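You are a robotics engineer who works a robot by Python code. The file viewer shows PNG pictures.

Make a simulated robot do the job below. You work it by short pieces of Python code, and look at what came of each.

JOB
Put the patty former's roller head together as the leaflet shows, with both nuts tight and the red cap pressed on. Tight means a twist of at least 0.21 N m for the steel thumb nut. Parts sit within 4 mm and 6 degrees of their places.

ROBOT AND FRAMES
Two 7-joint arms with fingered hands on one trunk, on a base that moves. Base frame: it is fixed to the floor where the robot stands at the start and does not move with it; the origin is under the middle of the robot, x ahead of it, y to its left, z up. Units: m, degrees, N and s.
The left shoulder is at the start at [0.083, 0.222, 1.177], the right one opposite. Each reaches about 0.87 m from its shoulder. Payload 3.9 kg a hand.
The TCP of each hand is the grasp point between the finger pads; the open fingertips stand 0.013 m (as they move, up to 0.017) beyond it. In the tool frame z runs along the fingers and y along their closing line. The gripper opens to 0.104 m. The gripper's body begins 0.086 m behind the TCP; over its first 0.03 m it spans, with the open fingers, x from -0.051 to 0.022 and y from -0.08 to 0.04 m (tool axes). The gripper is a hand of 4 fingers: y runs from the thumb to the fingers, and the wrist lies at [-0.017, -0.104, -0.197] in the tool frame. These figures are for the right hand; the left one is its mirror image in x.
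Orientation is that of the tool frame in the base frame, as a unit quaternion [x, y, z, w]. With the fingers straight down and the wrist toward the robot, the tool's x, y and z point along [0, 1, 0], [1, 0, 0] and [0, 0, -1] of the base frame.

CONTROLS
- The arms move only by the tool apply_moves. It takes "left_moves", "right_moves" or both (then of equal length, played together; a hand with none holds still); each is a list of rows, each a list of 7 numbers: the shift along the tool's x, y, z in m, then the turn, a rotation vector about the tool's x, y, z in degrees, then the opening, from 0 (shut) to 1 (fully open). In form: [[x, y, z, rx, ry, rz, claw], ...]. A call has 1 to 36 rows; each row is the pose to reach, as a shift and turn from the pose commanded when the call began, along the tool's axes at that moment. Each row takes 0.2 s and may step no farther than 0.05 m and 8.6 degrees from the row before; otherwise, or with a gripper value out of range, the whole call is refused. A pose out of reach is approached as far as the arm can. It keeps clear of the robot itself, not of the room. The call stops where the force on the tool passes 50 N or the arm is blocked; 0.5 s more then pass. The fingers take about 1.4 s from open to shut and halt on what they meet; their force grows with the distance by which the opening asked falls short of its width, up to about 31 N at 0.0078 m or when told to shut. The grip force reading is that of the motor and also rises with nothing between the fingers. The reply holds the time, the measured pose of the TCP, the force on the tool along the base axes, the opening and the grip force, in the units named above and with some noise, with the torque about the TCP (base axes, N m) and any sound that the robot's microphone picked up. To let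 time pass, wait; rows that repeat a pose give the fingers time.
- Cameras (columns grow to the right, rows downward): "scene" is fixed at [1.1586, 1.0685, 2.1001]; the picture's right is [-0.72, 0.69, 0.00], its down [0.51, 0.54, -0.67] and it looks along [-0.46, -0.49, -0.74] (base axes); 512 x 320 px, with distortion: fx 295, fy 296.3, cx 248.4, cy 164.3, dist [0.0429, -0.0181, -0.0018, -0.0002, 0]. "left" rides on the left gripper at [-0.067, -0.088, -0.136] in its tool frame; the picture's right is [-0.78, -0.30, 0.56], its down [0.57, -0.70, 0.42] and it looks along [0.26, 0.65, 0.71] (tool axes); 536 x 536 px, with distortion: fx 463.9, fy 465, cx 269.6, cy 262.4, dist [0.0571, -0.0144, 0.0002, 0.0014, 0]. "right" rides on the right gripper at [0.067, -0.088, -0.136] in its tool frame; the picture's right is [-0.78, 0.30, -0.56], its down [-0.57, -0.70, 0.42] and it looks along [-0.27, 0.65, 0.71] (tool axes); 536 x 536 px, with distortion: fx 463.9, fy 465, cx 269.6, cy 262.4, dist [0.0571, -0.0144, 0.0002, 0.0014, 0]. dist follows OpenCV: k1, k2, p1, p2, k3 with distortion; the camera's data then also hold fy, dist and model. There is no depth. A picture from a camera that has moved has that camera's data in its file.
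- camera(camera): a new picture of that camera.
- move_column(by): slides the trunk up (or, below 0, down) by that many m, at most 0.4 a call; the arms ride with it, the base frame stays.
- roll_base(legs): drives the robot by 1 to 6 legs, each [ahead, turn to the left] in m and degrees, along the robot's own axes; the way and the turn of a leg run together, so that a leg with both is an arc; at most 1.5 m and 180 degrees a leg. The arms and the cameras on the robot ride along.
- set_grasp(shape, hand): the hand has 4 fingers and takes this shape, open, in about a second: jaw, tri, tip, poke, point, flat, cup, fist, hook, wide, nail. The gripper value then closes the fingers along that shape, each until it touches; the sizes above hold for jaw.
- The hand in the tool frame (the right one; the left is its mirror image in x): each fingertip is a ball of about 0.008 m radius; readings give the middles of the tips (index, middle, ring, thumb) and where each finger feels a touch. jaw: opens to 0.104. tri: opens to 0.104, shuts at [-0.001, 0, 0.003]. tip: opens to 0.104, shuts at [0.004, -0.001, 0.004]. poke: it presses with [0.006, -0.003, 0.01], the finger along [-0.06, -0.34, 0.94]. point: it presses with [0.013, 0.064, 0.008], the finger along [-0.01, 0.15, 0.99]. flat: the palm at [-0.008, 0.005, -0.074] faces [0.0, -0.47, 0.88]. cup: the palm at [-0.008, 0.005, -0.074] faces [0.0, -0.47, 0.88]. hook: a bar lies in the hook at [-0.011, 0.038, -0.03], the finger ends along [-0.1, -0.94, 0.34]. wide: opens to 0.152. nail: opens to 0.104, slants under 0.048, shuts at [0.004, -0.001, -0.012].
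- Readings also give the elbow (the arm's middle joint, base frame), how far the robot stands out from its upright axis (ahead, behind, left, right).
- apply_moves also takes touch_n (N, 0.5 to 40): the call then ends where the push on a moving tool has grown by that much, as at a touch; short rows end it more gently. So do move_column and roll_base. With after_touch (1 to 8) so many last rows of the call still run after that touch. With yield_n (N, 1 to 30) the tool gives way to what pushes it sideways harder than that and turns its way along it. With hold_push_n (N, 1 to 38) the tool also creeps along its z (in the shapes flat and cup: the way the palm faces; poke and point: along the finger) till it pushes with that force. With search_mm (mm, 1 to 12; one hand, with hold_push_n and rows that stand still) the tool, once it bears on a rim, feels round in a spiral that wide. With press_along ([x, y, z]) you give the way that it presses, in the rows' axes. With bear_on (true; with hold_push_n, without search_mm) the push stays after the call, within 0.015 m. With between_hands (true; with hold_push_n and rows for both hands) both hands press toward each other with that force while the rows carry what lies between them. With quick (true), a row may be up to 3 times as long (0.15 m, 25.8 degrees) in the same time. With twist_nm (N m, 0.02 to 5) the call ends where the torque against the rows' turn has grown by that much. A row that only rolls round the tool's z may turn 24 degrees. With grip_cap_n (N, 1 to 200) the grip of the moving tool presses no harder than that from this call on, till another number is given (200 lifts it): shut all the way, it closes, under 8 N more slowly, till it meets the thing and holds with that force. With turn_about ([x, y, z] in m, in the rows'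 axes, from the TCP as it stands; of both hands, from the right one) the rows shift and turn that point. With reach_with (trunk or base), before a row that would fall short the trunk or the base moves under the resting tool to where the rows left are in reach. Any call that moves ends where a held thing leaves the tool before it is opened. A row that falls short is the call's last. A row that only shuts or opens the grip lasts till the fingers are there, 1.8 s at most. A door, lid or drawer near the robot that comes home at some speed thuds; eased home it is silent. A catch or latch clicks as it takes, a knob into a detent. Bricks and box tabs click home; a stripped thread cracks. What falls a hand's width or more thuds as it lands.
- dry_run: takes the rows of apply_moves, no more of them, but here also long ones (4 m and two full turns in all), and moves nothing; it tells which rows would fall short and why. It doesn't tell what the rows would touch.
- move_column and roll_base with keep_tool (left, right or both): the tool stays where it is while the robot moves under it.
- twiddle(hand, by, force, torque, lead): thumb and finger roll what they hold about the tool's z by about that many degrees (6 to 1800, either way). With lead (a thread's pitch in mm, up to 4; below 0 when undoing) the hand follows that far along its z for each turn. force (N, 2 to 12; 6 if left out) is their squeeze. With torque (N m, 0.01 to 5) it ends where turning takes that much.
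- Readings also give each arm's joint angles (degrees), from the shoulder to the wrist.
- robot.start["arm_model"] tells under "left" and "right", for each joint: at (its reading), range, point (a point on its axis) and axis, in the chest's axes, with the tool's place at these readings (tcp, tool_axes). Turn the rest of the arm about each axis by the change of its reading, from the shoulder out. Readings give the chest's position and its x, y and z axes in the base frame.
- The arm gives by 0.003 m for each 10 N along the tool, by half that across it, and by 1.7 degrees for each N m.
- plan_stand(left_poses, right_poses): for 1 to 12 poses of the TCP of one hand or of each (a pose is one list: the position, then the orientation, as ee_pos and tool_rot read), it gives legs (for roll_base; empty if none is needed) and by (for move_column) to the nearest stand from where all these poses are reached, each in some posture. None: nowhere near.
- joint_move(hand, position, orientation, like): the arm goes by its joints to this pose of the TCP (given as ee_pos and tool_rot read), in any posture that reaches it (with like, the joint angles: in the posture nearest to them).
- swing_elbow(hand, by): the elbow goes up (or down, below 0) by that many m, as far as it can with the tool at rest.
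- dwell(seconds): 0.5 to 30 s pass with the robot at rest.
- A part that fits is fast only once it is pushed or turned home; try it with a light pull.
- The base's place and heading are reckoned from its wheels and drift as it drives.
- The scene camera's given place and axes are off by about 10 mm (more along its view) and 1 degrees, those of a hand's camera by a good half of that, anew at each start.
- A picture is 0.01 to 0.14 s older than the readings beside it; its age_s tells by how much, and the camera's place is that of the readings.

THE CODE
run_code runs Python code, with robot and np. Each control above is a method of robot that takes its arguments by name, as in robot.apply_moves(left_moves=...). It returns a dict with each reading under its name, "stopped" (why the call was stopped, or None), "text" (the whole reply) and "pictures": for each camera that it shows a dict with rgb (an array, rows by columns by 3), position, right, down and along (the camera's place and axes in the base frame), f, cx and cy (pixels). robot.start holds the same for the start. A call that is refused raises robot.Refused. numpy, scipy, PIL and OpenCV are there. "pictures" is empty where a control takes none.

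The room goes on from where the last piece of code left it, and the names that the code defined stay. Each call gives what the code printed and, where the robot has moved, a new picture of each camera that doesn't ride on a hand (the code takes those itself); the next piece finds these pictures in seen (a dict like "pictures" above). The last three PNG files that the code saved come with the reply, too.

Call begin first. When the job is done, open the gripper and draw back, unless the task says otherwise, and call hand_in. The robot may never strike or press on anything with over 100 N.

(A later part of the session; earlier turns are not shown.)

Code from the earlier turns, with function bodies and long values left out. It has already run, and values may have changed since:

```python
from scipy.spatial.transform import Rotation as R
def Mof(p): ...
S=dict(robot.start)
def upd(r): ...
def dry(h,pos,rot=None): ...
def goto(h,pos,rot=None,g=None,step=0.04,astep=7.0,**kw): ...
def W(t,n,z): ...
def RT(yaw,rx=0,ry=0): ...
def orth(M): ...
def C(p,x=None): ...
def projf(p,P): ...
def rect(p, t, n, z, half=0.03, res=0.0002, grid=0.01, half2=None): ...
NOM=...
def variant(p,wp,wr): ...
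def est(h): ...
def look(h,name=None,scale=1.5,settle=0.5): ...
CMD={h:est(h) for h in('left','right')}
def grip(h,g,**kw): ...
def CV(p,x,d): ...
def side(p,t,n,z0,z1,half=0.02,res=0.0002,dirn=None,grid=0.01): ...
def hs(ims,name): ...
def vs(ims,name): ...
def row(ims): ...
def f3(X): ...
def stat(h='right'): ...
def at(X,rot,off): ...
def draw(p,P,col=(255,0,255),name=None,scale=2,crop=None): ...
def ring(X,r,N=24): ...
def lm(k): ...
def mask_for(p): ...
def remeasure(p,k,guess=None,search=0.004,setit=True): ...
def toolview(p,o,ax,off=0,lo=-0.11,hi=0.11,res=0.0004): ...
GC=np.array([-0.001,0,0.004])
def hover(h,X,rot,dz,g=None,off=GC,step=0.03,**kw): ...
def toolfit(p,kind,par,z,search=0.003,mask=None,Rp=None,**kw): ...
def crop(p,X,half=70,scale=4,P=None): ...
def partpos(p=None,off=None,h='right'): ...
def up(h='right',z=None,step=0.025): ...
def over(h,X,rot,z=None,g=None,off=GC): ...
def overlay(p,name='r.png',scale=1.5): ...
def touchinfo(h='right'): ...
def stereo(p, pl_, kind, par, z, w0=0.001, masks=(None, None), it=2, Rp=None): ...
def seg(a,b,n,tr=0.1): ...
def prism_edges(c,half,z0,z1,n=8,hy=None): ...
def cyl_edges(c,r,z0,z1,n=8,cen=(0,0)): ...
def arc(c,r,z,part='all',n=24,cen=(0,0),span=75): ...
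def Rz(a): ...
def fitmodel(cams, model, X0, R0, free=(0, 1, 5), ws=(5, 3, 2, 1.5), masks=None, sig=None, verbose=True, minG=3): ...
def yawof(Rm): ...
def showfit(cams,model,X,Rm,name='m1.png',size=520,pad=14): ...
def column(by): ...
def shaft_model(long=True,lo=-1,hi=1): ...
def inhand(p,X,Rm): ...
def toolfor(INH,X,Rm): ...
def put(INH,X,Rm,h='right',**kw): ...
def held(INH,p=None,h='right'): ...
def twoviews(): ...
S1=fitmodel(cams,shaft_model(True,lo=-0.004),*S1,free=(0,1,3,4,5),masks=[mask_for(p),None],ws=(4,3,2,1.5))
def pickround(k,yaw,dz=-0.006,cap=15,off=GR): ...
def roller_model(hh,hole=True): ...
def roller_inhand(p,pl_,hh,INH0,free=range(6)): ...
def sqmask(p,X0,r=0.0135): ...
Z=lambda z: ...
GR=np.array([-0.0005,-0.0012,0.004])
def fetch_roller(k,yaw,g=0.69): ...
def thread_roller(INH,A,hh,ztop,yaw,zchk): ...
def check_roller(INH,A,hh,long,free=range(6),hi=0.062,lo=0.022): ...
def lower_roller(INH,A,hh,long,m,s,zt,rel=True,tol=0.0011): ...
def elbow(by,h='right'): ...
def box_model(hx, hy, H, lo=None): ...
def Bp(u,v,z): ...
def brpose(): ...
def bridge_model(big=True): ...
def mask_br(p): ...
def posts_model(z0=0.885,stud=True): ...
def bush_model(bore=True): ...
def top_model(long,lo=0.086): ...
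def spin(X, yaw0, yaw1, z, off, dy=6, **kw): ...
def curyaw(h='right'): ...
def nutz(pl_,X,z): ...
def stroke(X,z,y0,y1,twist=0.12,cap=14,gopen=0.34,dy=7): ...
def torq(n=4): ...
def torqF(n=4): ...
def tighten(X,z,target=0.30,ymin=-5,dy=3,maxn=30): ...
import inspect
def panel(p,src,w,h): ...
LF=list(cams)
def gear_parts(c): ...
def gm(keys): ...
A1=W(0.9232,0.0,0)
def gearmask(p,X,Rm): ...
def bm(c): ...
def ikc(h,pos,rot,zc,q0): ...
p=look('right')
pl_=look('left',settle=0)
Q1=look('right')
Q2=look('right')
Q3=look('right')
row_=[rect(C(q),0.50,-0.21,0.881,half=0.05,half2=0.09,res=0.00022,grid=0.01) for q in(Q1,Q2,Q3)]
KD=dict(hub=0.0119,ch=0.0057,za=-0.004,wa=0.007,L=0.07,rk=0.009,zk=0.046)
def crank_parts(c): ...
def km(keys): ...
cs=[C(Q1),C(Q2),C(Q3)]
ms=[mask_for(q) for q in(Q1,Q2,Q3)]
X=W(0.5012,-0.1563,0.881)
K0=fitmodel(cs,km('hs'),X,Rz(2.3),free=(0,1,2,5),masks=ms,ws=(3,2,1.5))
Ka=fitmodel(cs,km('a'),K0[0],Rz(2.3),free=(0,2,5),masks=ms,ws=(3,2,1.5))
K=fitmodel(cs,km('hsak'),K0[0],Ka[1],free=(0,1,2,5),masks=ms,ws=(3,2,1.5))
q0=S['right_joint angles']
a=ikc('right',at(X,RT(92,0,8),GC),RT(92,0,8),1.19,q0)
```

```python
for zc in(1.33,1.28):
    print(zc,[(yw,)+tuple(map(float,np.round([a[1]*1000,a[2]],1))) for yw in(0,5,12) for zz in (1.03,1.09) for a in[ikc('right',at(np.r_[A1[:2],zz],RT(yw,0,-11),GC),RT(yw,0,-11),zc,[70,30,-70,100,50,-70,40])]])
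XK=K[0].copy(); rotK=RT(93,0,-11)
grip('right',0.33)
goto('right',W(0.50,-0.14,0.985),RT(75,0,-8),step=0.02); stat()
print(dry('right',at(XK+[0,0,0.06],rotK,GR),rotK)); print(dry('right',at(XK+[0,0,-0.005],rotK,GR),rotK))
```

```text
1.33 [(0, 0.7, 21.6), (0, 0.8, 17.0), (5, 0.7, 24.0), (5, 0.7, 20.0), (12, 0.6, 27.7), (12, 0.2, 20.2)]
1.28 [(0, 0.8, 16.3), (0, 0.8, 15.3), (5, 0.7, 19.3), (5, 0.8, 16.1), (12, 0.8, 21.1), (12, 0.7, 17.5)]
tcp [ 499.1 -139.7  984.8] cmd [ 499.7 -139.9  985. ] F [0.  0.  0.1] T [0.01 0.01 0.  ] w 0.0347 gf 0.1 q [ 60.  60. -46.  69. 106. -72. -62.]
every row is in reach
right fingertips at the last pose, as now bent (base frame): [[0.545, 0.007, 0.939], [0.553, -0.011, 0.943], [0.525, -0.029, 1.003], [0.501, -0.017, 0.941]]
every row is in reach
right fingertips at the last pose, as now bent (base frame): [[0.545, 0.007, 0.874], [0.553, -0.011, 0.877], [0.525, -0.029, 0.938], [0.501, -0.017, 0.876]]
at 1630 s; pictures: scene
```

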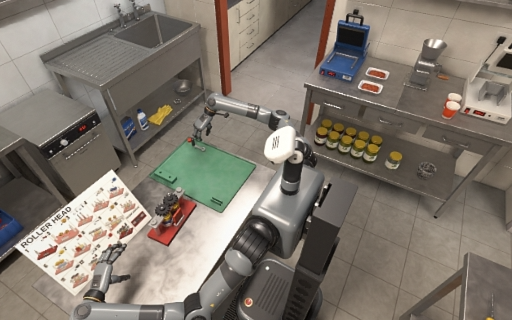

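```python
hover('right',XK,rotK,0.06,off=GR,step=0.015,astep=5); stat()
r=hover('right',XK,rotK,0.014,off=GR,step=0.008,touch_n=3); stat(); print(S['chest position'])
Q=look('right'); Kc=fitmodel([C(Q)],km('hsak'),XK,K[1],free=(0,1,5),masks=[mask_for(Q)],ws=(3,2,1.5))
print('in tool',inhand(Q,*Kc)[0], [f3(Q['Pt']+Q['Rt']@x) for x in Q['tips']])
hs([Q['rgb'],showfit([C(Q)],km('hsak'),*Kc,size=536,name=None)[0]],'a.png')
```

```text
tcp [ 501.4 -155.3  944.3] cmd [ 501.9 -155.2  944.5] F [-0.1  0.6  0.4] T [-0.02 -0.02  0.  ] w 0.0347 gf 0.0 q [ 65.  48. -45.  47. 106. -82. -90.]
tcp [ 501.8 -155.7  898.6] cmd [ 502.  -155.3  898.6] F [0.4 0.1 0.4] T [0.   0.04 0.01] w 0.0347 gf 0.0 q [ 64.  44. -45.  41. 105. -80. -95.]
[0.6035, 0.7495, 1.1963]
fit [ 501.  -157.5  880.8] tilt(t,n) [0. 0.] yaw 2.9 n 50 inl 0.58
in tool [ 0.0018 -0.0014  0.0182] [array([ 525.9, -146.2,  893.4]), array([ 527.6, -166. ,  896.6]), array([ 495.5, -174.9,  957.4]), array([ 476.1, -158. ,  896.3])]
at 1636 s; pictures: scene, a.png
```

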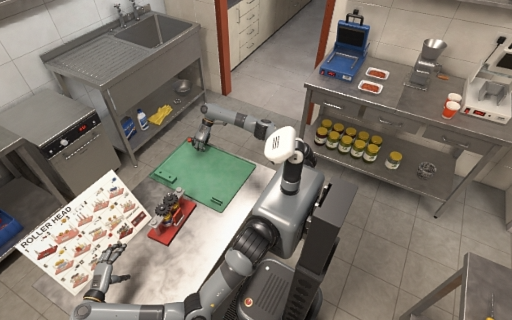

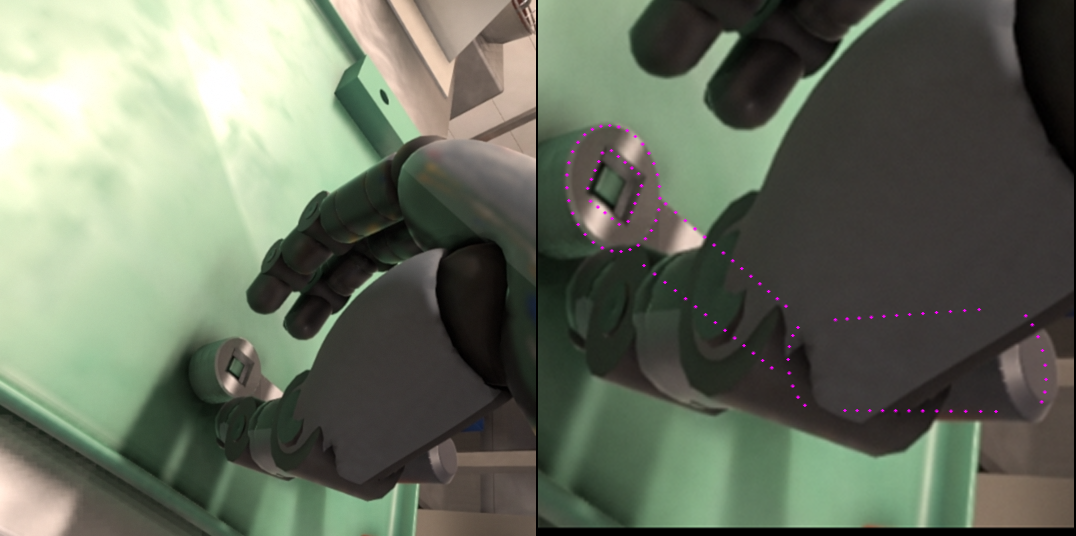

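```python
X=(XK+Kc[0])/2
r=hover('right',X,rotK,-0.005,off=GR,step=0.0025,touch_n=2); stat(); print(r['stopped'],touchinfo())
if r['stopped']:
    goto('right',est('right')[0]+[0,0,0.001],step=0.002); stat()
pb=look('right'); Kb=fitmodel([C(pb)],km('hsak'),XK,K[1],free=(0,1),masks=[mask_for(pb)],ws=(3,2,1.5))
print('in tool',inhand(pb,*Kb)[0], [f3(pb['Pt']+pb['Rt']@x) for x in pb['tips']])
grip('right',0.0,grip_cap_n=18); upd(robot.dwell(seconds=1)); stat(); print(touchinfo())
p1=look('right')
goto('right',CMD['right'][0]+[0,0,0.012],step=0.004); stat()
p=look('right'); print(touchinfo())
IN=inhand(pb,*Kb)
hs([showfit([C(q)],km('hsak'),*held(IN,q),size=520,name=None)[0] for q in(pb,p1,p)],'a.png')
```

```text
tcp [ 501.  -155.7  878.2] cmd [ 501.8 -155.6  879.2] F [-0.4  0.2  0.3] T [-0.01 -0.04  0.01] w 0.0348 gf 0.0 q [ 64.  41. -44.  36. 104. -79. -98.]
None ['right_fingertips: [[0.0091, 0.0241, 0.0038], [-0.011, 0.0248, 0.0045], [-0.0296, -0.0079, -0.0538], [-0.0004, -0.0263, 0.0028]]']
fit [ 500.3 -156.8  880.8] tilt(t,n) [0. 0.] yaw 2.3 n 41 inl 0.41
in tool [-0.0016 -0.0009 -0.002 ] [array([ 525.7, -145.8,  872.8]), array([ 526.5, -166. ,  876.2]), array([ 494.3, -174.9,  937. ]), array([ 474.9, -158. ,  875.9])]
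tcp [ 501.2 -155.7  878.3] cmd [ 501.4 -155.8  879. ] F [-2.4 -0.2  0.5] T [ 0.04 -0.   -0.04] w 0.0166 gf 18.3 q [ 64.  41. -44.  36. 104. -79. -98.]
['right_fingertips: [[0.009, 0.0154, 0.0042], [-0.0114, 0.0141, 0.004], [-0.0303, -0.0064, -0.0631], [-0.0001, -0.0177, 0.0023]]', 'right_touch: [[0.0047, 0.0107, 0.0038], [-0.0086, 0.0097, 0.003], -, [0.0005, -0.0107, 0.002]]']
tcp [ 501.2 -155.8  890.5] cmd [ 501.4 -155.8  890.8] F [-1.5  0.  -0.5] T [ 0.05  0.01 -0.02] w 0.0166 gf 18.2 q [ 63.  42. -44.  39. 104. -80. -96.]
['right_fingertips: [[0.009, 0.0154, 0.0042], [-0.0114, 0.0141, 0.004], [-0.0297, -0.0046, -0.0641], [-0.0001, -0.0177, 0.0023]]', 'right_touch: [[0.0053, 0.011, 0.0038], [-0.0085, 0.0094, 0.003], -, [-0.0005, -0.0102, 0.0021]]']
at 1645 s; pictures: scene, a.png
```

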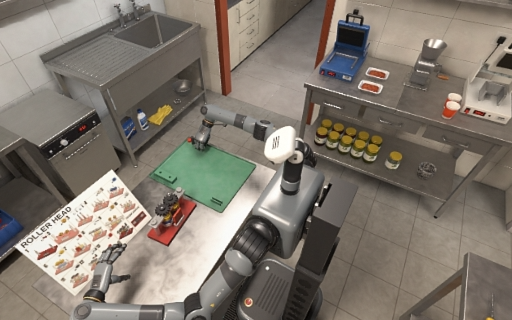

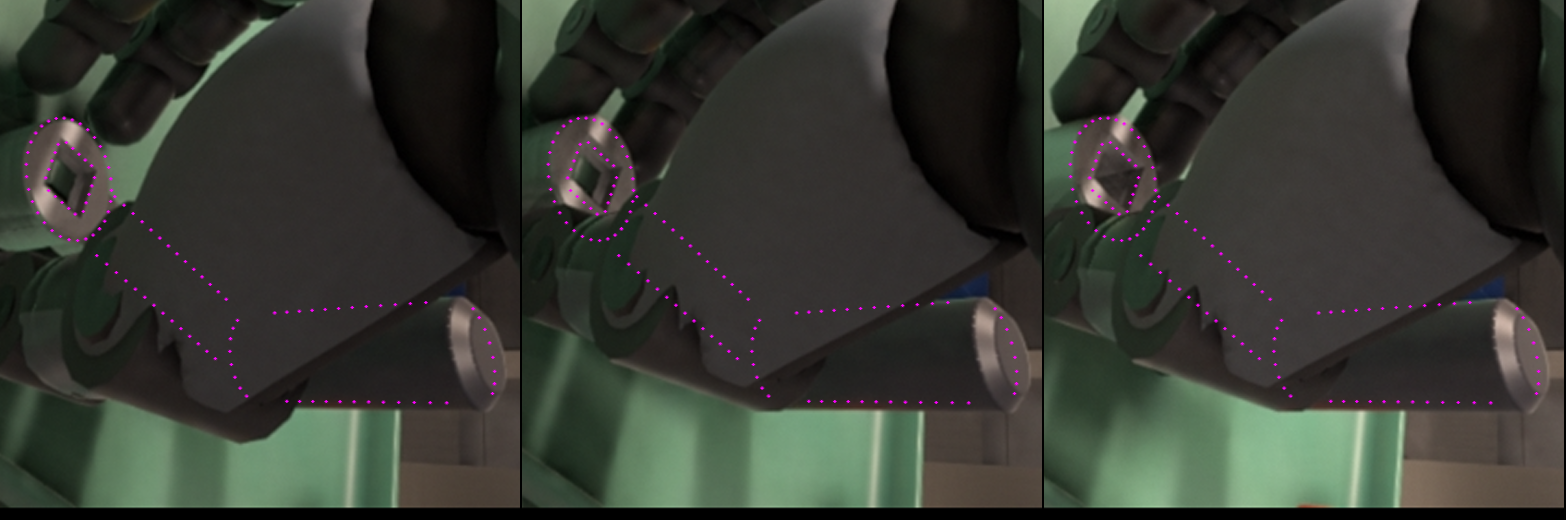

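```python
pK0=p
goto('right',CMD['right'][0]+[0,0,0.04],step=0.01)
goto('right',W(0.58,-0.09,0.96),RT(60,0,-11),step=0.02,astep=5); stat()
goto('right',W(0.66,-0.05,1.0),RT(30,0,-11),step=0.02,astep=5); stat()
column(1.31-S['chest position'][2]); stat(); stat('left')
p=look('right'); print(touchinfo())
hs([showfit([C(q)],km('hsak'),*held(IN,q),size=520,name=None)[0] for q in(pK0,p)],'a.png')
```

```text
tcp [581.3 -90.6 962.1] cmd [580.4 -90.2 960.6] F [ 0.9  0.1 -1.1] T [ 0.02 -0.02 -0.01] w 0.0166 gf 18.0 q [ 51.  70. -51. 103.  85. -51. -22.]
tcp [ 661.2  -49.5 1001.1] cmd [ 660.4  -49.9 1000.3] F [-0.4  0.3 -1.4] T [ 0.   -0.03 -0.01] w 0.0167 gf 18.0 q [ 55.  65. -55. 120.  50. -67.  37.]
chest [0.605, 0.7508, 1.3048] elbows [1218.1  385.8 1117.9] [ 360.2  281.7 1220.3]
tcp [661.1 -49.6 999.6] cmd [661.1 -49.6 999.6] F [ 0.1  1.1 -1.7] T [ 0.02 -0.02  0.01] w 0.0167 gf 17.6 q [ 46.  60. -62. 113.  36. -58.  40.]
tcp [1237.9   61.9 1022.2] cmd [1237.9   61.9 1022.2] F [ 1.2 -0.4 -0.9] T [-0.02  0.02 -0.03] w 0.096 gf 0.0 q [  16.   42.   30.   58.  113. -105.  -65.]
['right_fingertips: [[0.0081, 0.0147, 0.0019], [-0.0114, 0.0141, 0.004], [-0.0296, -0.0038, -0.0643], [-0.0001, -0.0177, 0.0023]]', 'right_touch: [[0.0052, 0.0111, 0.004], [-0.0075, 0.0096, 0.0028], -, [0.0002, -0.011, 0.0024]]']
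at 1656 s; pictures: scene, a.png
```

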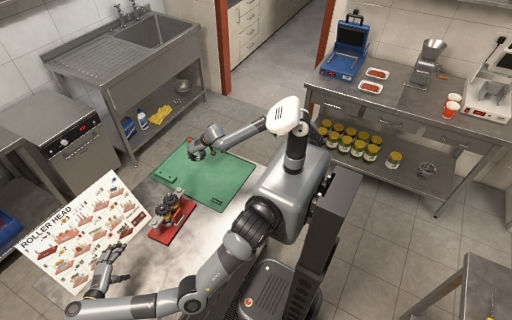

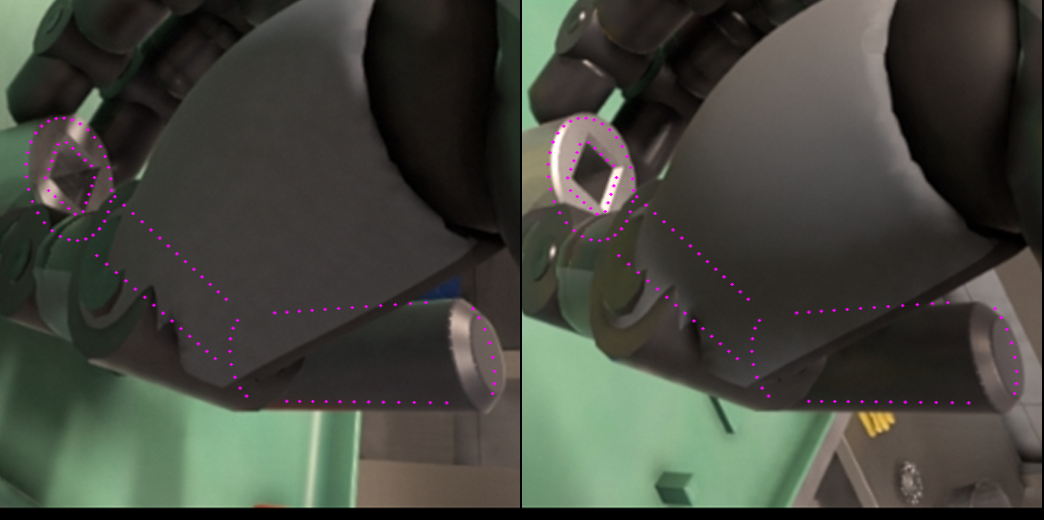

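```python
INH=IN; Rk=Rz(-84.6)
put(INH,W(0.76,-0.02,1.09),Rk,step=0.025,astep=5); stat()
put(INH,W(0.9230,-0.0002,1.09),Rk,step=0.025); stat()
put(INH,W(0.9230,-0.0002,1.068),Rk,step=0.008); stat()
p,pl_=twoviews()
Xh,Rh=held(INH,p); print(f3(Xh),yawof(Rh))
hs([p['rgb'],pl_['rgb']],'b.png')
hs([side(C(pl_),.9232,.0,0.99,1.12,half=0.05,res=0.00018)]+showfit([C(p),C(pl_)],km('hsak'),Xh,Rh,size=600,pad=20,name=None),'a.png')
```

```text
tcp [ 762.4  -20.9 1086.9] cmd [ 761.6  -20.8 1087.5] F [-0.4  0.2 -0.6] T [ 0.03 -0.02  0.02] w 0.0167 gf 18.2 q [ 59.  41. -62. 114.  33. -94.  68.]
tcp [ 924.5   -1.6 1088.4] cmd [ 924.3   -1.1 1088. ] F [ 0.1  0.3 -1.3] T [ 0.   -0.03 -0.04] w 0.0167 gf 18.4 q [ 71.  13. -68.  92.  32. -99.  75.]
tcp [ 924.    -1.9 1065.6] cmd [ 924.2   -1.2 1065.7] F [-0.2 -0.5 -0.5] T [ 0.03 -0.03  0.03] w 0.0167 gf 17.5 q [ 69.  13. -70.  92.  30. -97.  76.]
[ 922.8   -0.9 1067.6] -84.59806122083687
at 1664 s; pictures: scene, b.png, a.png
```

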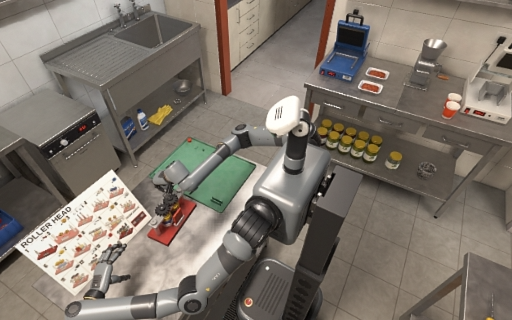

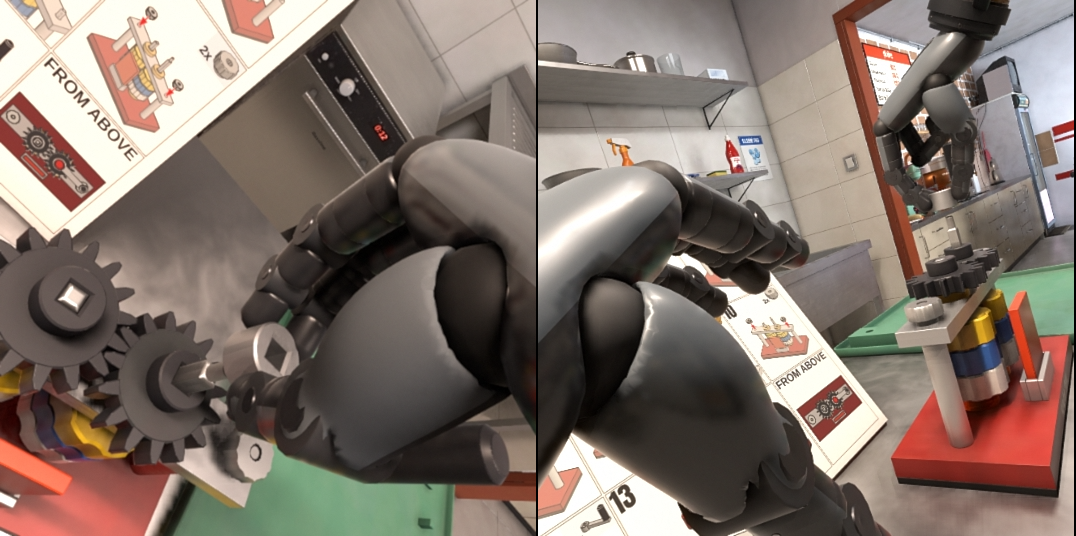

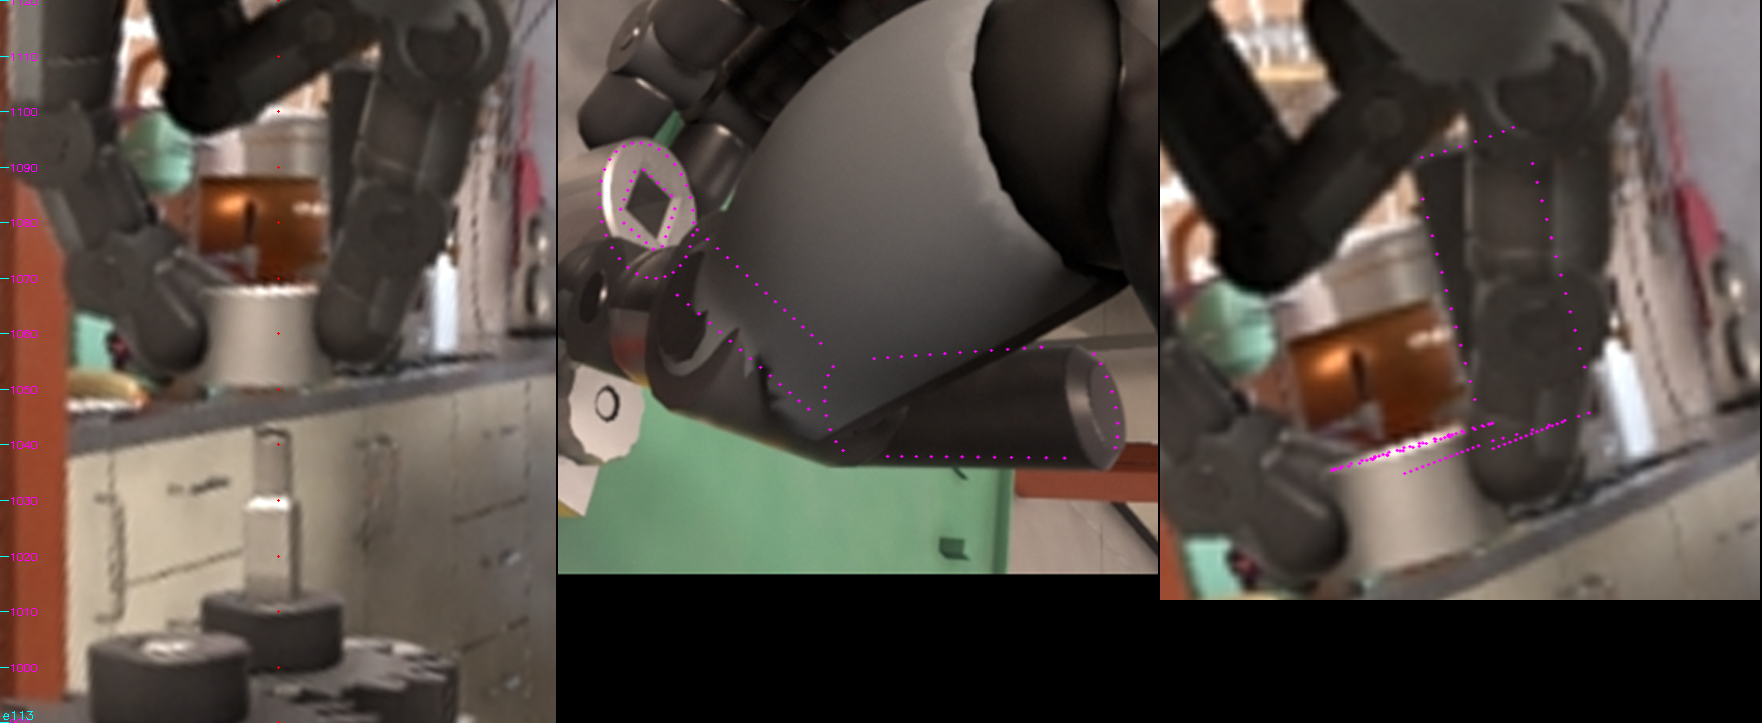

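```python
Kh=fitmodel([C(p)],km('hs'),np.r_[Xh[:2],1.068],Rh,free=(0,1),masks=[mask_for(p)],ws=(3,2,1.5)); print(inhand(p,*Kh)[0],INH[0])
GB2=fitmodel([C(p)],gm('htr'),W(0.923,0,1.012),Rz(-84.7),free=(0,1,5),masks=[mask_for(p)],ws=(3,2,1.5))
GA2=fitmodel([C(p)],gm('htrs'),W(0.981,0.006,1.012),Rz(-81.7),free=(0,1,5),masks=[mask_for(p)],ws=(3,2,1.5))
Sq=fitmodel([C(p)],shaft_model(True,lo=0.118),S1[0],S1[1],free=(0,1,5),masks=[mask_for(p)],ws=(3,2,1.5))
hs(showfit([C(p)],km('hs'),*Kh,size=500,pad=20,name=None)+showfit([C(p)],gm('htr'),*GB2,size=500,name=None)+showfit([C(p)],shaft_model(True,lo=0.118),*Sq,size=500,name=None),'a.png')
```

```text
fit [ 922.4   -2.7 1068. ] tilt(t,n) [0.  0.2] yaw -84.6 n 13 inl 0.62
[-0.0023  0.001  -0.0022] [-0.0016 -0.0009 -0.002 ]
fit [ 923.1   -0.5 1012. ] tilt(t,n) [0. 0.] yaw -84.6 n 149 inl 0.47
fit [ 981.4    5.9 1012. ] tilt(t,n) [0. 0.] yaw -81.9 n 138 inl 0.54
fit [924.5   1.9 894.8] tilt(t,n) [ 0.  -0.2] yaw 12.0 n 22 inl 0.55
at 1664 s; pictures: a.png
```

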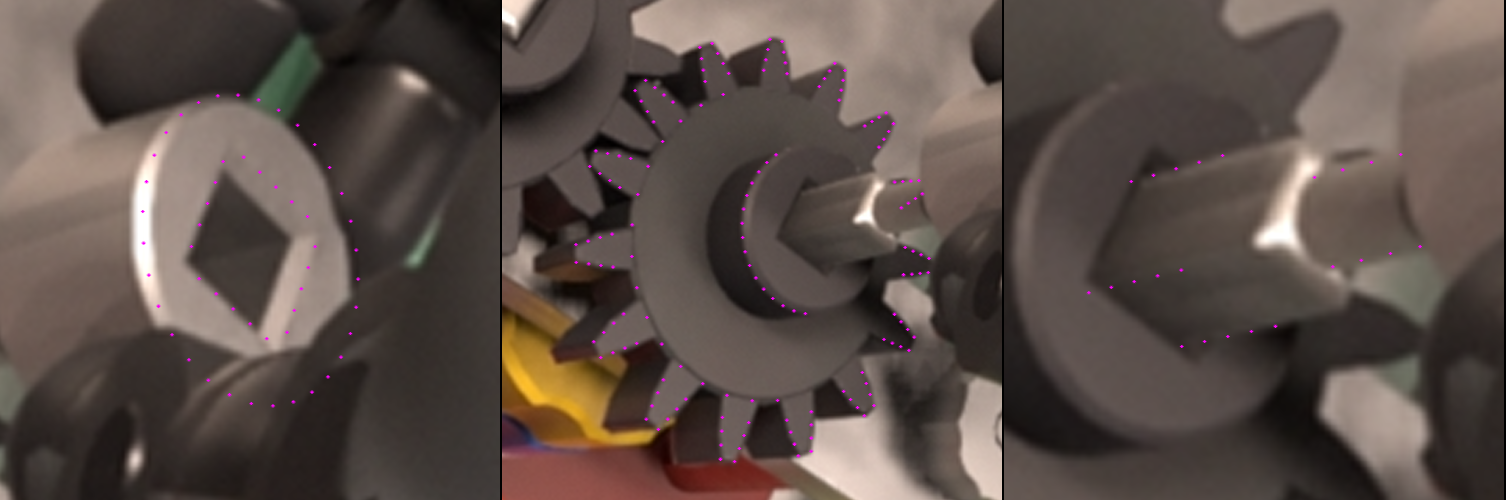

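```python
m=np.ones((536,536),'u1'); u,v=projf(C(p),Kh[0]); m[int(v)+16:,:]=0
KD['hub']=0.0117
Kh=fitmodel([C(p)],km('hs'),np.r_[Xh[:2],1.068],Rh,free=(0,1),masks=[m],ws=(3,2,1.5)); print(inhand(p,*Kh)[0],INH[0])
hs(showfit([C(p)],km('hs'),*Kh,size=500,pad=20,name=None),'a.png')
```

```text
fit [ 923.3   -1.9 1068. ] tilt(t,n) [0.  0.2] yaw -84.6 n 37 inl 0.51
[-0.0013  0.0002 -0.0024] [-0.0016 -0.0009 -0.002 ]
at 1664 s; pictures: a.png
```

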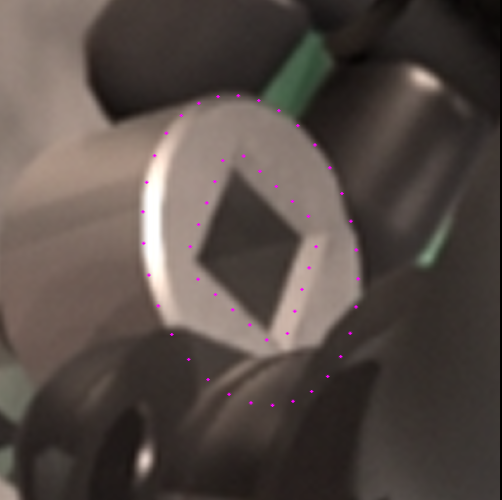

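```python
r=put(INH,W(0.9228,0.0005,1.052),Rk,step=0.003,touch_n=2); stat(); print(r['stopped'],f3(held(INH)[0]))
p,pl_=twoviews(); ims=[side(C(pl_),.9232,.0,0.99,1.08,half=0.035,res=0.00015)]
if not r['stopped']:
    r=put(INH,W(0.9228,0.0005,1.040),Rk,step=0.0015,touch_n=2); stat(); print(r['stopped'],f3(held(INH)[0]))
p,pl_=twoviews()
hs(ims+[side(C(pl_),.9232,.0,0.99,1.08,half=0.035,res=0.00015),crop(p,held(INH,p)[0],half=100,scale=3)],'a.png')
```

```text
tcp [ 924.2   -0.9 1050.3] cmd [ 924.1   -0.4 1049.9] F [-0.1 -0.3 -0.7] T [-0.04  0.    0.  ] w 0.0167 gf 18.1 q [ 68.  13. -72.  91.  30. -95.  77.]
None [ 922.9   -0.2 1052.5]
tcp [ 922.7   -0.8 1037.2] cmd [ 923.6   -0.4 1037.6] F [-0.4  0.   0. ] T [-0.02 -0.05 -0.04] w 0.0167 gf 18.3 q [ 67.  13. -73.  90.  29. -94.  77.]
None [ 921.5   -0.1 1039.5]
at 1671 s; pictures: scene, a.png
```

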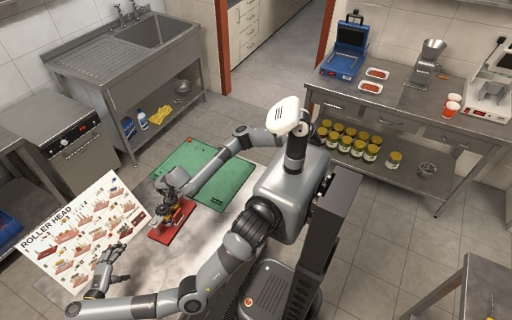

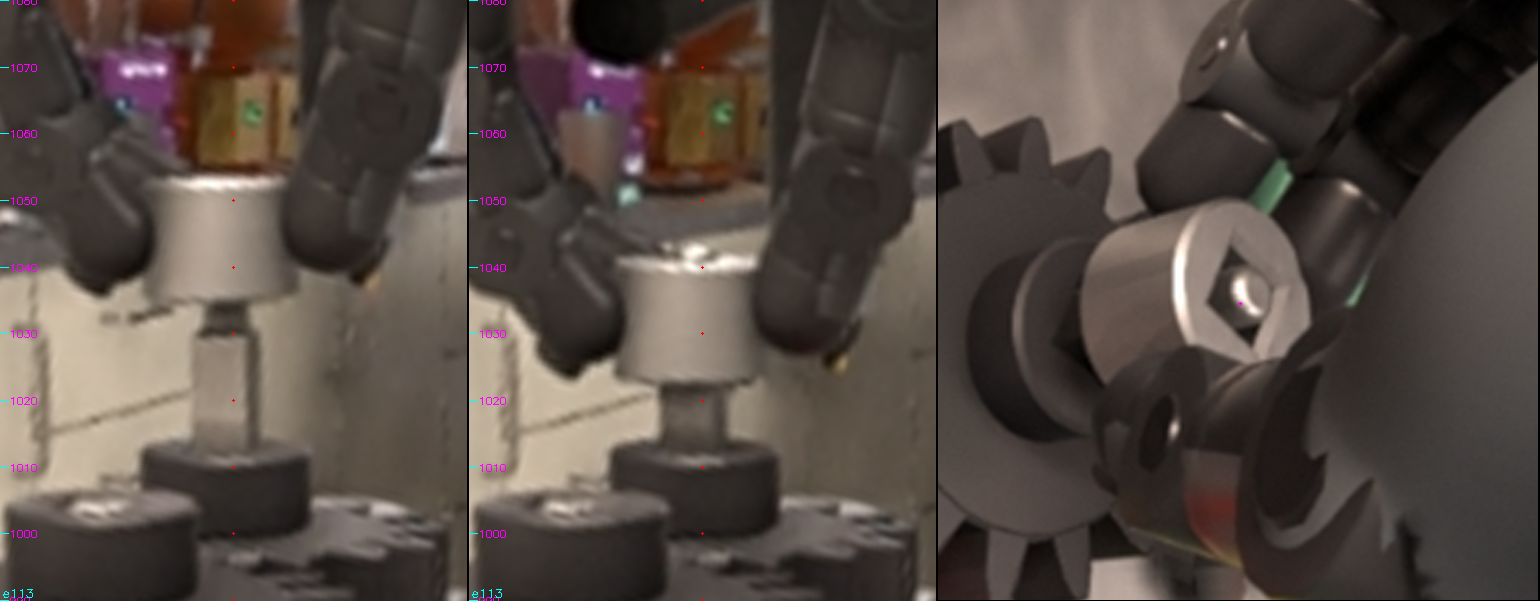

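```python
r=put(INH,W(0.9228,0.0005,1.0265),Rk,step=0.0015,touch_n=3); stat(); print(r['stopped'],f3(held(INH)[0]),touchinfo())
p,pl_=twoviews()
hs([side(C(pl_),.9232,.0,0.99,1.08,half=0.035,res=0.00015),crop(p,held(INH,p)[0],half=100,scale=3)],'a.png')
```

```text
STOP: stopped in row 9 (right hand): the force on the tool changed by as much as was asked; the commanded pose now lies on the row's line, as far along as the tool got
tcp [ 924.3   -0.6 1028.4] cmd [ 924.3   -0.6 1028.4] F [-0.3 -0.9  1. ] T [-0.02 -0.03  0.03] w 0.0155 gf 18.1 q [ 67.  13. -74.  90.  28. -93.  78.]
stopped in row 9 (right hand): the force on the tool changed by as much as was asked; the commanded pose now lies on the row's line, as far along as the tool got [ 923.1    0.1 1030.6] ['right_fingertips: [[0.0081, 0.0147, 0.0019], [-0.0114, 0.0141, 0.004], [-0.0296, -0.0038, -0.0643], [-0.0018, -0.0171, 0.0034]]', 'right_touch: [[0.0051, 0.0116, 0.0037], [-0.0086, 0.0095, 0.0037], -, [-0.001, -0.011, 0.0024]]']
at 1676 s; pictures: scene, a.png
```

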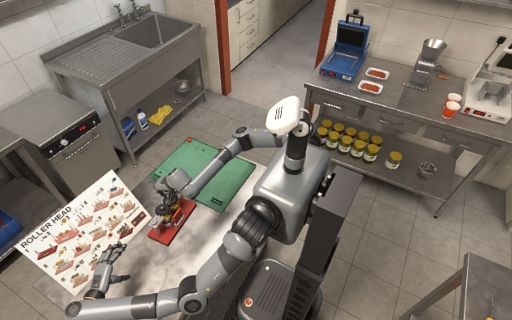

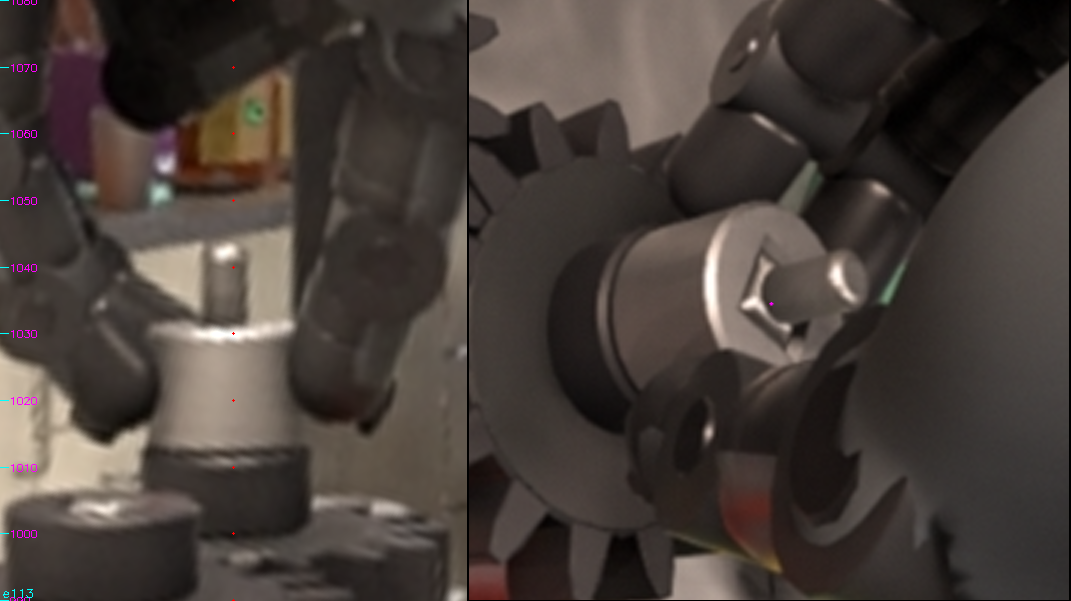

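```python
grip('right',0.33); stat()
up('right',1.07,step=0.008); p=look('right')
up('right',1.125,step=0.02); goto('right',W(0.87,-0.02,1.125),RT(15),step=0.02); Q1=look('right'); 
goto('right',W(0.88,-0.03,1.125),RT(50),step=0.02); Q2=look('right'); pl_=look('left',settle=0)
cs=[C(Q1),C(Q2)]; ms=[mask_for(Q1),mask_for(Q2)]
KF=fitmodel(cs,km('hak'),W(0.923,0,1.030),Rz(-84.6),free=(0,1,2,5),masks=ms,ws=(3,2,1.5))
hs([Q1['rgb'],Q2['rgb'],pl_['rgb']],'b.png')
showfit(cs+[C(pl_)],km('hak'),*KF,size=500)
```

```text
tcp [ 924.1   -0.1 1027.6] cmd [ 924.2   -0.5 1028.1] F [ 0.2  1.  -0.1] T [-0.01  0.01  0.  ] w 0.0349 gf 0.0 q [ 67.  13. -74.  90.  28. -93.  78.]
fit [ 922.2   -1.3 1030. ] tilt(t,n) [0. 0.] yaw -86.1 n 186 inl 0.46
at 1687 s; pictures: scene, b.png, m1.png
```

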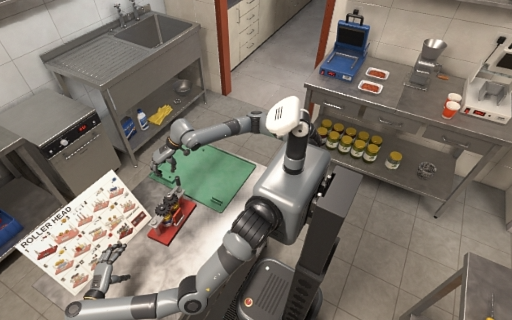

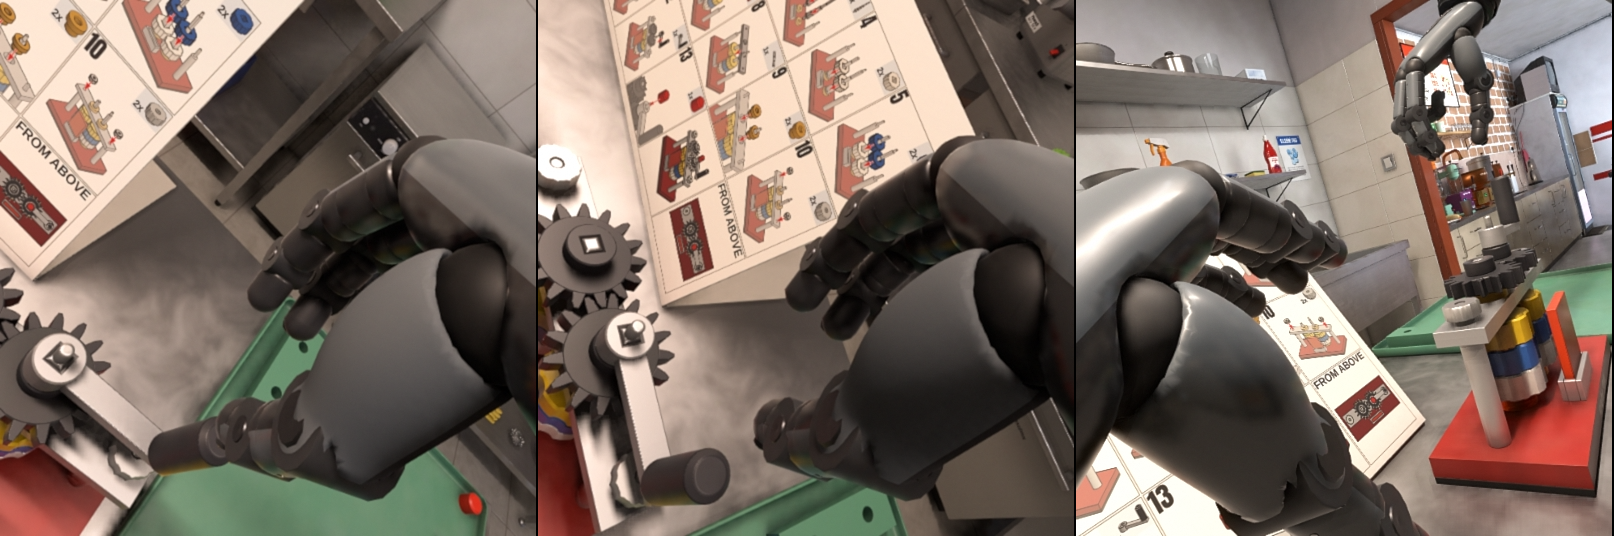

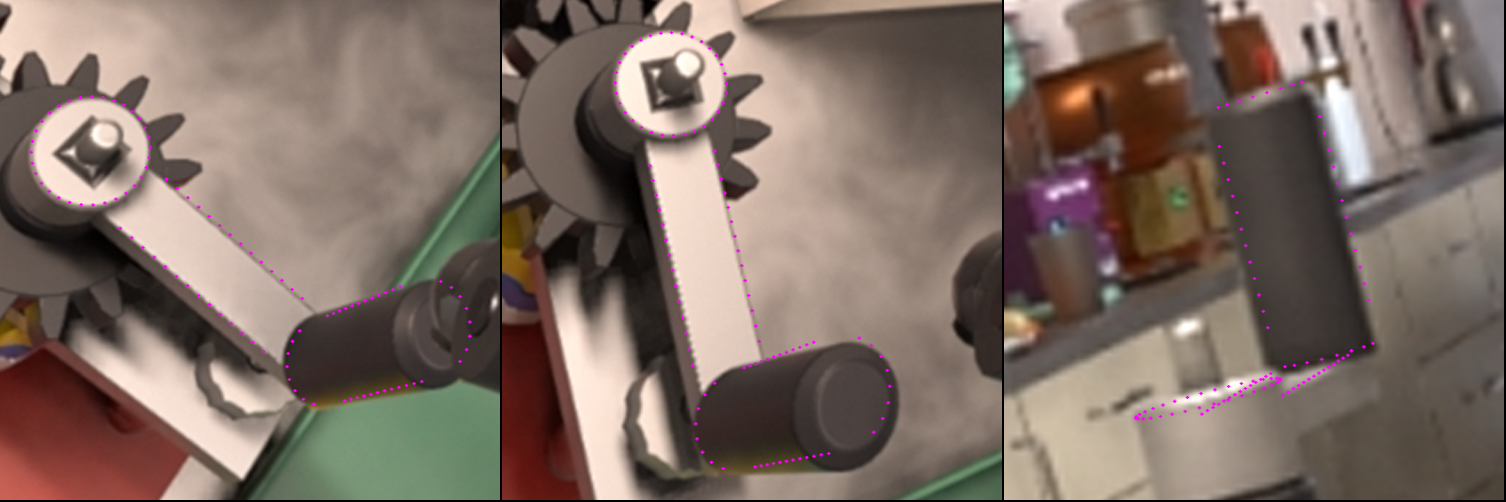

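```python
goto('right',W(0.70,-0.10,1.09),RT(20),step=0.035)
column(1.18-S['chest position'][2]); stat(); stat('left')
XC=W(0.4815,-0.2745,0.882); q0=S['right_joint angles']
for zc in(1.18,1.14):
    print(zc,[(yw,)+tuple(map(float,np.round([a[1]*1000,a[2]],1))) for yw in(-50,-35,-20,0,20,35) for a in[ikc('right',at(XC,RT(yw),GC),RT(yw),zc,[60,50,-60,50,50,-50,50])]])
goto('right',W(0.52,-0.22,0.98),RT(0),step=0.03); stat()
goto('right',W(0.485,-0.27,0.935),RT(-25),step=0.02); Q1=look('right'); stat()
goto('right',W(0.475,-0.265,0.935),RT(20),step=0.02); Q2=look('right'); stat()
goto('right',W(0.47,-0.27,0.915),RT(0),step=0.02); Q3=look('right'); stat()
hs([Q1['rgb'],Q2['rgb'],Q3['rgb']],'a.png')
vs([row([rect(C(q),0.48,-0.275,z,half=0.035,res=0.00016,grid=0.01) for q in(Q1,Q2,Q3)]) for z in(0.882,0.8644)],'b.png')
```

```text
chest [0.6056, 0.7502, 1.1789] elbows [1236.3  403.2 1005.6] [ 417.1  213.3 1142.9]
tcp [ 701.   -99.6 1089.4] cmd [ 701.   -99.6 1089.4] F [-1.   0.4  0.8] T [0.   0.01 0.01] w 0.0353 gf 0.0 q [ 64.  49. -41. 103.  59. -83.  38.]
tcp [1238.7   62.3 1022.2] cmd [1238.7   62.3 1022.2] F [ 0.4 -0.1 -0.2] T [ 0.    0.01 -0.01] w 0.096 gf 0.1 q [  14.   47.   35.   75.  120. -102.  -46.]
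1.18 [(-50, 13218.3, 18.8), (-35, 3178.1, 18.9), (-20, 5.9, 25.4), (0, 1707.5, 18.9), (20, 14748.3, 18.8), (35, 29046.3, 18.7)]
1.14 [(-50, 8893.7, 18.8), (-35, 9.0, 23.9), (-20, 1.4, 34.7), (0, 1.8, 29.7), (20, 10487.4, 18.8), (35, 24846.4, 18.7)]
tcp [ 518.5 -221.3  981.6] cmd [ 519.5 -220.4  980.5] F [-0.4  0.4 -0.3] T [-0.01 -0.03  0.03] w 0.0353 gf 0.0 q [ 60.  48. -43.  70.  52. -66.  30.]
tcp [ 484.7 -268.8  935.5] cmd [ 485.1 -269.7  935.3] F [ 0.4  0.3 -0.3] T [-0.01 -0.03  0.02] w 0.0353 gf 0.1 q [ 69.  32. -50.  38.  41. -61.  48.]
  >> right hand out of reach, approached as far as the arm can: row 7 (row 7: the arm is stretched; short by 0.001 m and 4.0 degrees)
off by [0.0002 0.0012 0.0002] 4.8
tcp [ 475.9 -263.6  934.7] cmd [ 475.5 -263.8  935.2] F [-0.2 -0.1  0.1] T [-0.    0.02 -0.01] w 0.0353 gf 0.1 q [ 76.  34. -57.  22.  85. -51. -16.]
tcp [ 470.3 -269.8  914.2] cmd [ 470.  -269.9  914.7] F [0.9 0.2 0.3] T [-0.03 -0.    0.02] w 0.0353 gf 0.2 q [ 73.  37. -65.  32.  76. -47.  12.]
Traceback (most recent call last):
  File "code179", line 11, in <module>
    vs([row([rect(C(q),0.48,-0.275,z,half=0.035,res=0.00016,grid=0.01) for q in(Q1,Q2,Q3)]) for z in(0.882,0.8644)],'b.png')
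                  ~^^^
  File "code27", line 5, in C
    if x is None: x=XC[p['hand']]
                    ~~^^^^^^^^^^^
IndexError: only integers, slices (`:`), ellipsis (`...`), numpy.newaxis (`None`) and integer or boolean arrays are valid indices
at 1704 s; pictures: scene, a.png
```

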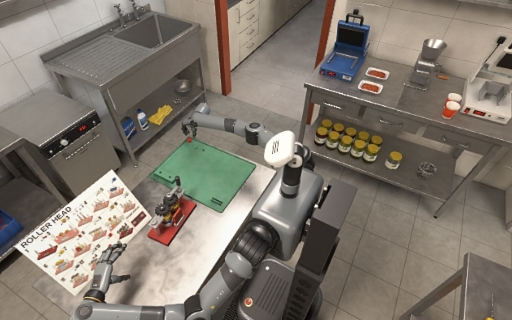

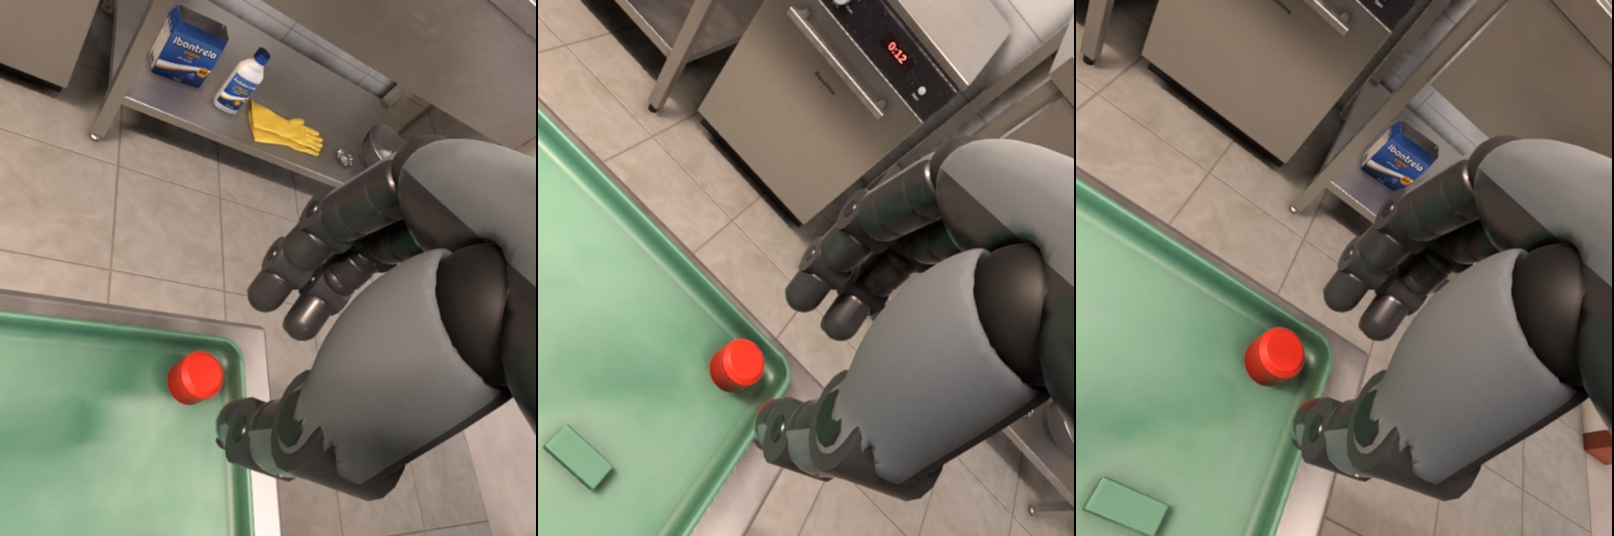

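```python
XCAP=XC.copy()
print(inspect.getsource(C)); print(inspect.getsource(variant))
import linecache,re
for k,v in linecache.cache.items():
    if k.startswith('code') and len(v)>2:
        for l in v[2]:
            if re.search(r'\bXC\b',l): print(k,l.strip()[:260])
```

```text
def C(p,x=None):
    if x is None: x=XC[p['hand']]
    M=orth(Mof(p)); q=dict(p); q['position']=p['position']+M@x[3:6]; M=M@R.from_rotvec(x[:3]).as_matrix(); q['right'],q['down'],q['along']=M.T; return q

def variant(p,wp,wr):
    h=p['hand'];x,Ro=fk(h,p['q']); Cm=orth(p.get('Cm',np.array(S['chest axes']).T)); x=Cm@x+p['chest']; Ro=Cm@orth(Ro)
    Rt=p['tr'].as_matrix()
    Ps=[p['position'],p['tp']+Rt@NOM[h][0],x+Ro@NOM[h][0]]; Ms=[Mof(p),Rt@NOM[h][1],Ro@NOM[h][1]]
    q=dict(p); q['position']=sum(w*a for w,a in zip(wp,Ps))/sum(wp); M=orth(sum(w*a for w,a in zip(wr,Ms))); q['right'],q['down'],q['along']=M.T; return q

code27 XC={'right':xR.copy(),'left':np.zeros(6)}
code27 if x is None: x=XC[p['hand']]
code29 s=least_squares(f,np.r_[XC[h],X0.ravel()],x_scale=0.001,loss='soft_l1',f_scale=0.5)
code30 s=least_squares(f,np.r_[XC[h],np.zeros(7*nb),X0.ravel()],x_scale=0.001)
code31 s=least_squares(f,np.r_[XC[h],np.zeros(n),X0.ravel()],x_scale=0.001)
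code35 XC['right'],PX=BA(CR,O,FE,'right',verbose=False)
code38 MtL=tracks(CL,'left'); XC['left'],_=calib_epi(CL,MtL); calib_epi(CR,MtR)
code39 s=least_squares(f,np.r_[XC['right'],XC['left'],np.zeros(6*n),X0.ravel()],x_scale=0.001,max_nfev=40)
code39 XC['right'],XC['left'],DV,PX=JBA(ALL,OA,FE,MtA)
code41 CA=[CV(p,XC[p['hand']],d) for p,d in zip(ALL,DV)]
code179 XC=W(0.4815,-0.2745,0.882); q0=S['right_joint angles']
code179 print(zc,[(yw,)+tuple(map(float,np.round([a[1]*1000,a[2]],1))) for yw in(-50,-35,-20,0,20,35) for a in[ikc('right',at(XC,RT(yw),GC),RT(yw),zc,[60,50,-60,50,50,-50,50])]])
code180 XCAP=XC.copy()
at 1704 s; pictures: none, as the robot has not moved
```

```python
def backx(c):
    h=c['hand']; M=orth(c['Rt']@NOM[h][1]); pos=c['Pt']+c['Rt']@NOM[h][0]
    return np.r_[R.from_matrix(M.T@Mof(c)).as_rotvec(),M.T@(c['position']-pos)]
print(backx(cs[0])*1000,backx(LF[0])*1000,backx(LF[3])*1000,LF[3]['hand'])
XC={'right':backx(LF[0]),'left':backx(LF[3])}
cs=[C(q) for q in(Q1,Q2,Q3)]; ms=[mask_for(q) for q in(Q1,Q2,Q3)]
CD=dict(r=0.011,rt=0.0093,h=0.018,c=0.0017)
def cap_model(c):
    E=[arc(c,CD['r'],-CD['c'],'near',32,span=70),arc(c,CD['r']-0.0004,-CD['c']+0.0004,'far',32,span=70)]+cyl_edges(c,CD['r'],-CD['h'],-CD['c'],8)+[arc(c,CD['r'],-CD['h'],'near',32,span=70)]
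    return np.vstack([e[0] for e in E]),np.vstack([e[1] for e in E])
for r_ in(0.010,0.0105,0.011):
    CD['r']=r_; Cf=fitmodel(cs,cap_model,XCAP,Rz(0),free=(0,1,2),masks=ms,ws=(4,3,2,1.5))
showfit(cs,cap_model,*Cf,size=440,pad=25)
vs([row([rect(c,0.48,-0.275,z,half=0.035,res=0.00016,grid=0.01) for c in cs]) for z in(0.877,0.8644)],'b.png')
```

```text
[-3.59   10.8912 -6.5751  0.1691 -0.4436  1.3988] [-3.59   10.8912 -6.5751  0.1691 -0.4436  1.3988] [ 1.7007  0.5479 -3.3792 -0.983  -6.4611  0.1273] left
fit [ 482.7 -275.3  882.9] tilt(t,n) [0. 0.] yaw 0.0 n 190 inl 0.39
fit [ 481.8 -276.3  880.3] tilt(t,n) [0. 0.] yaw 0.0 n 192 inl 0.42
fit [ 481.2 -277.   878.6] tilt(t,n) [0. 0.] yaw 0.0 n 192 inl 0.45
at 1704 s; pictures: m1.png, b.png
```

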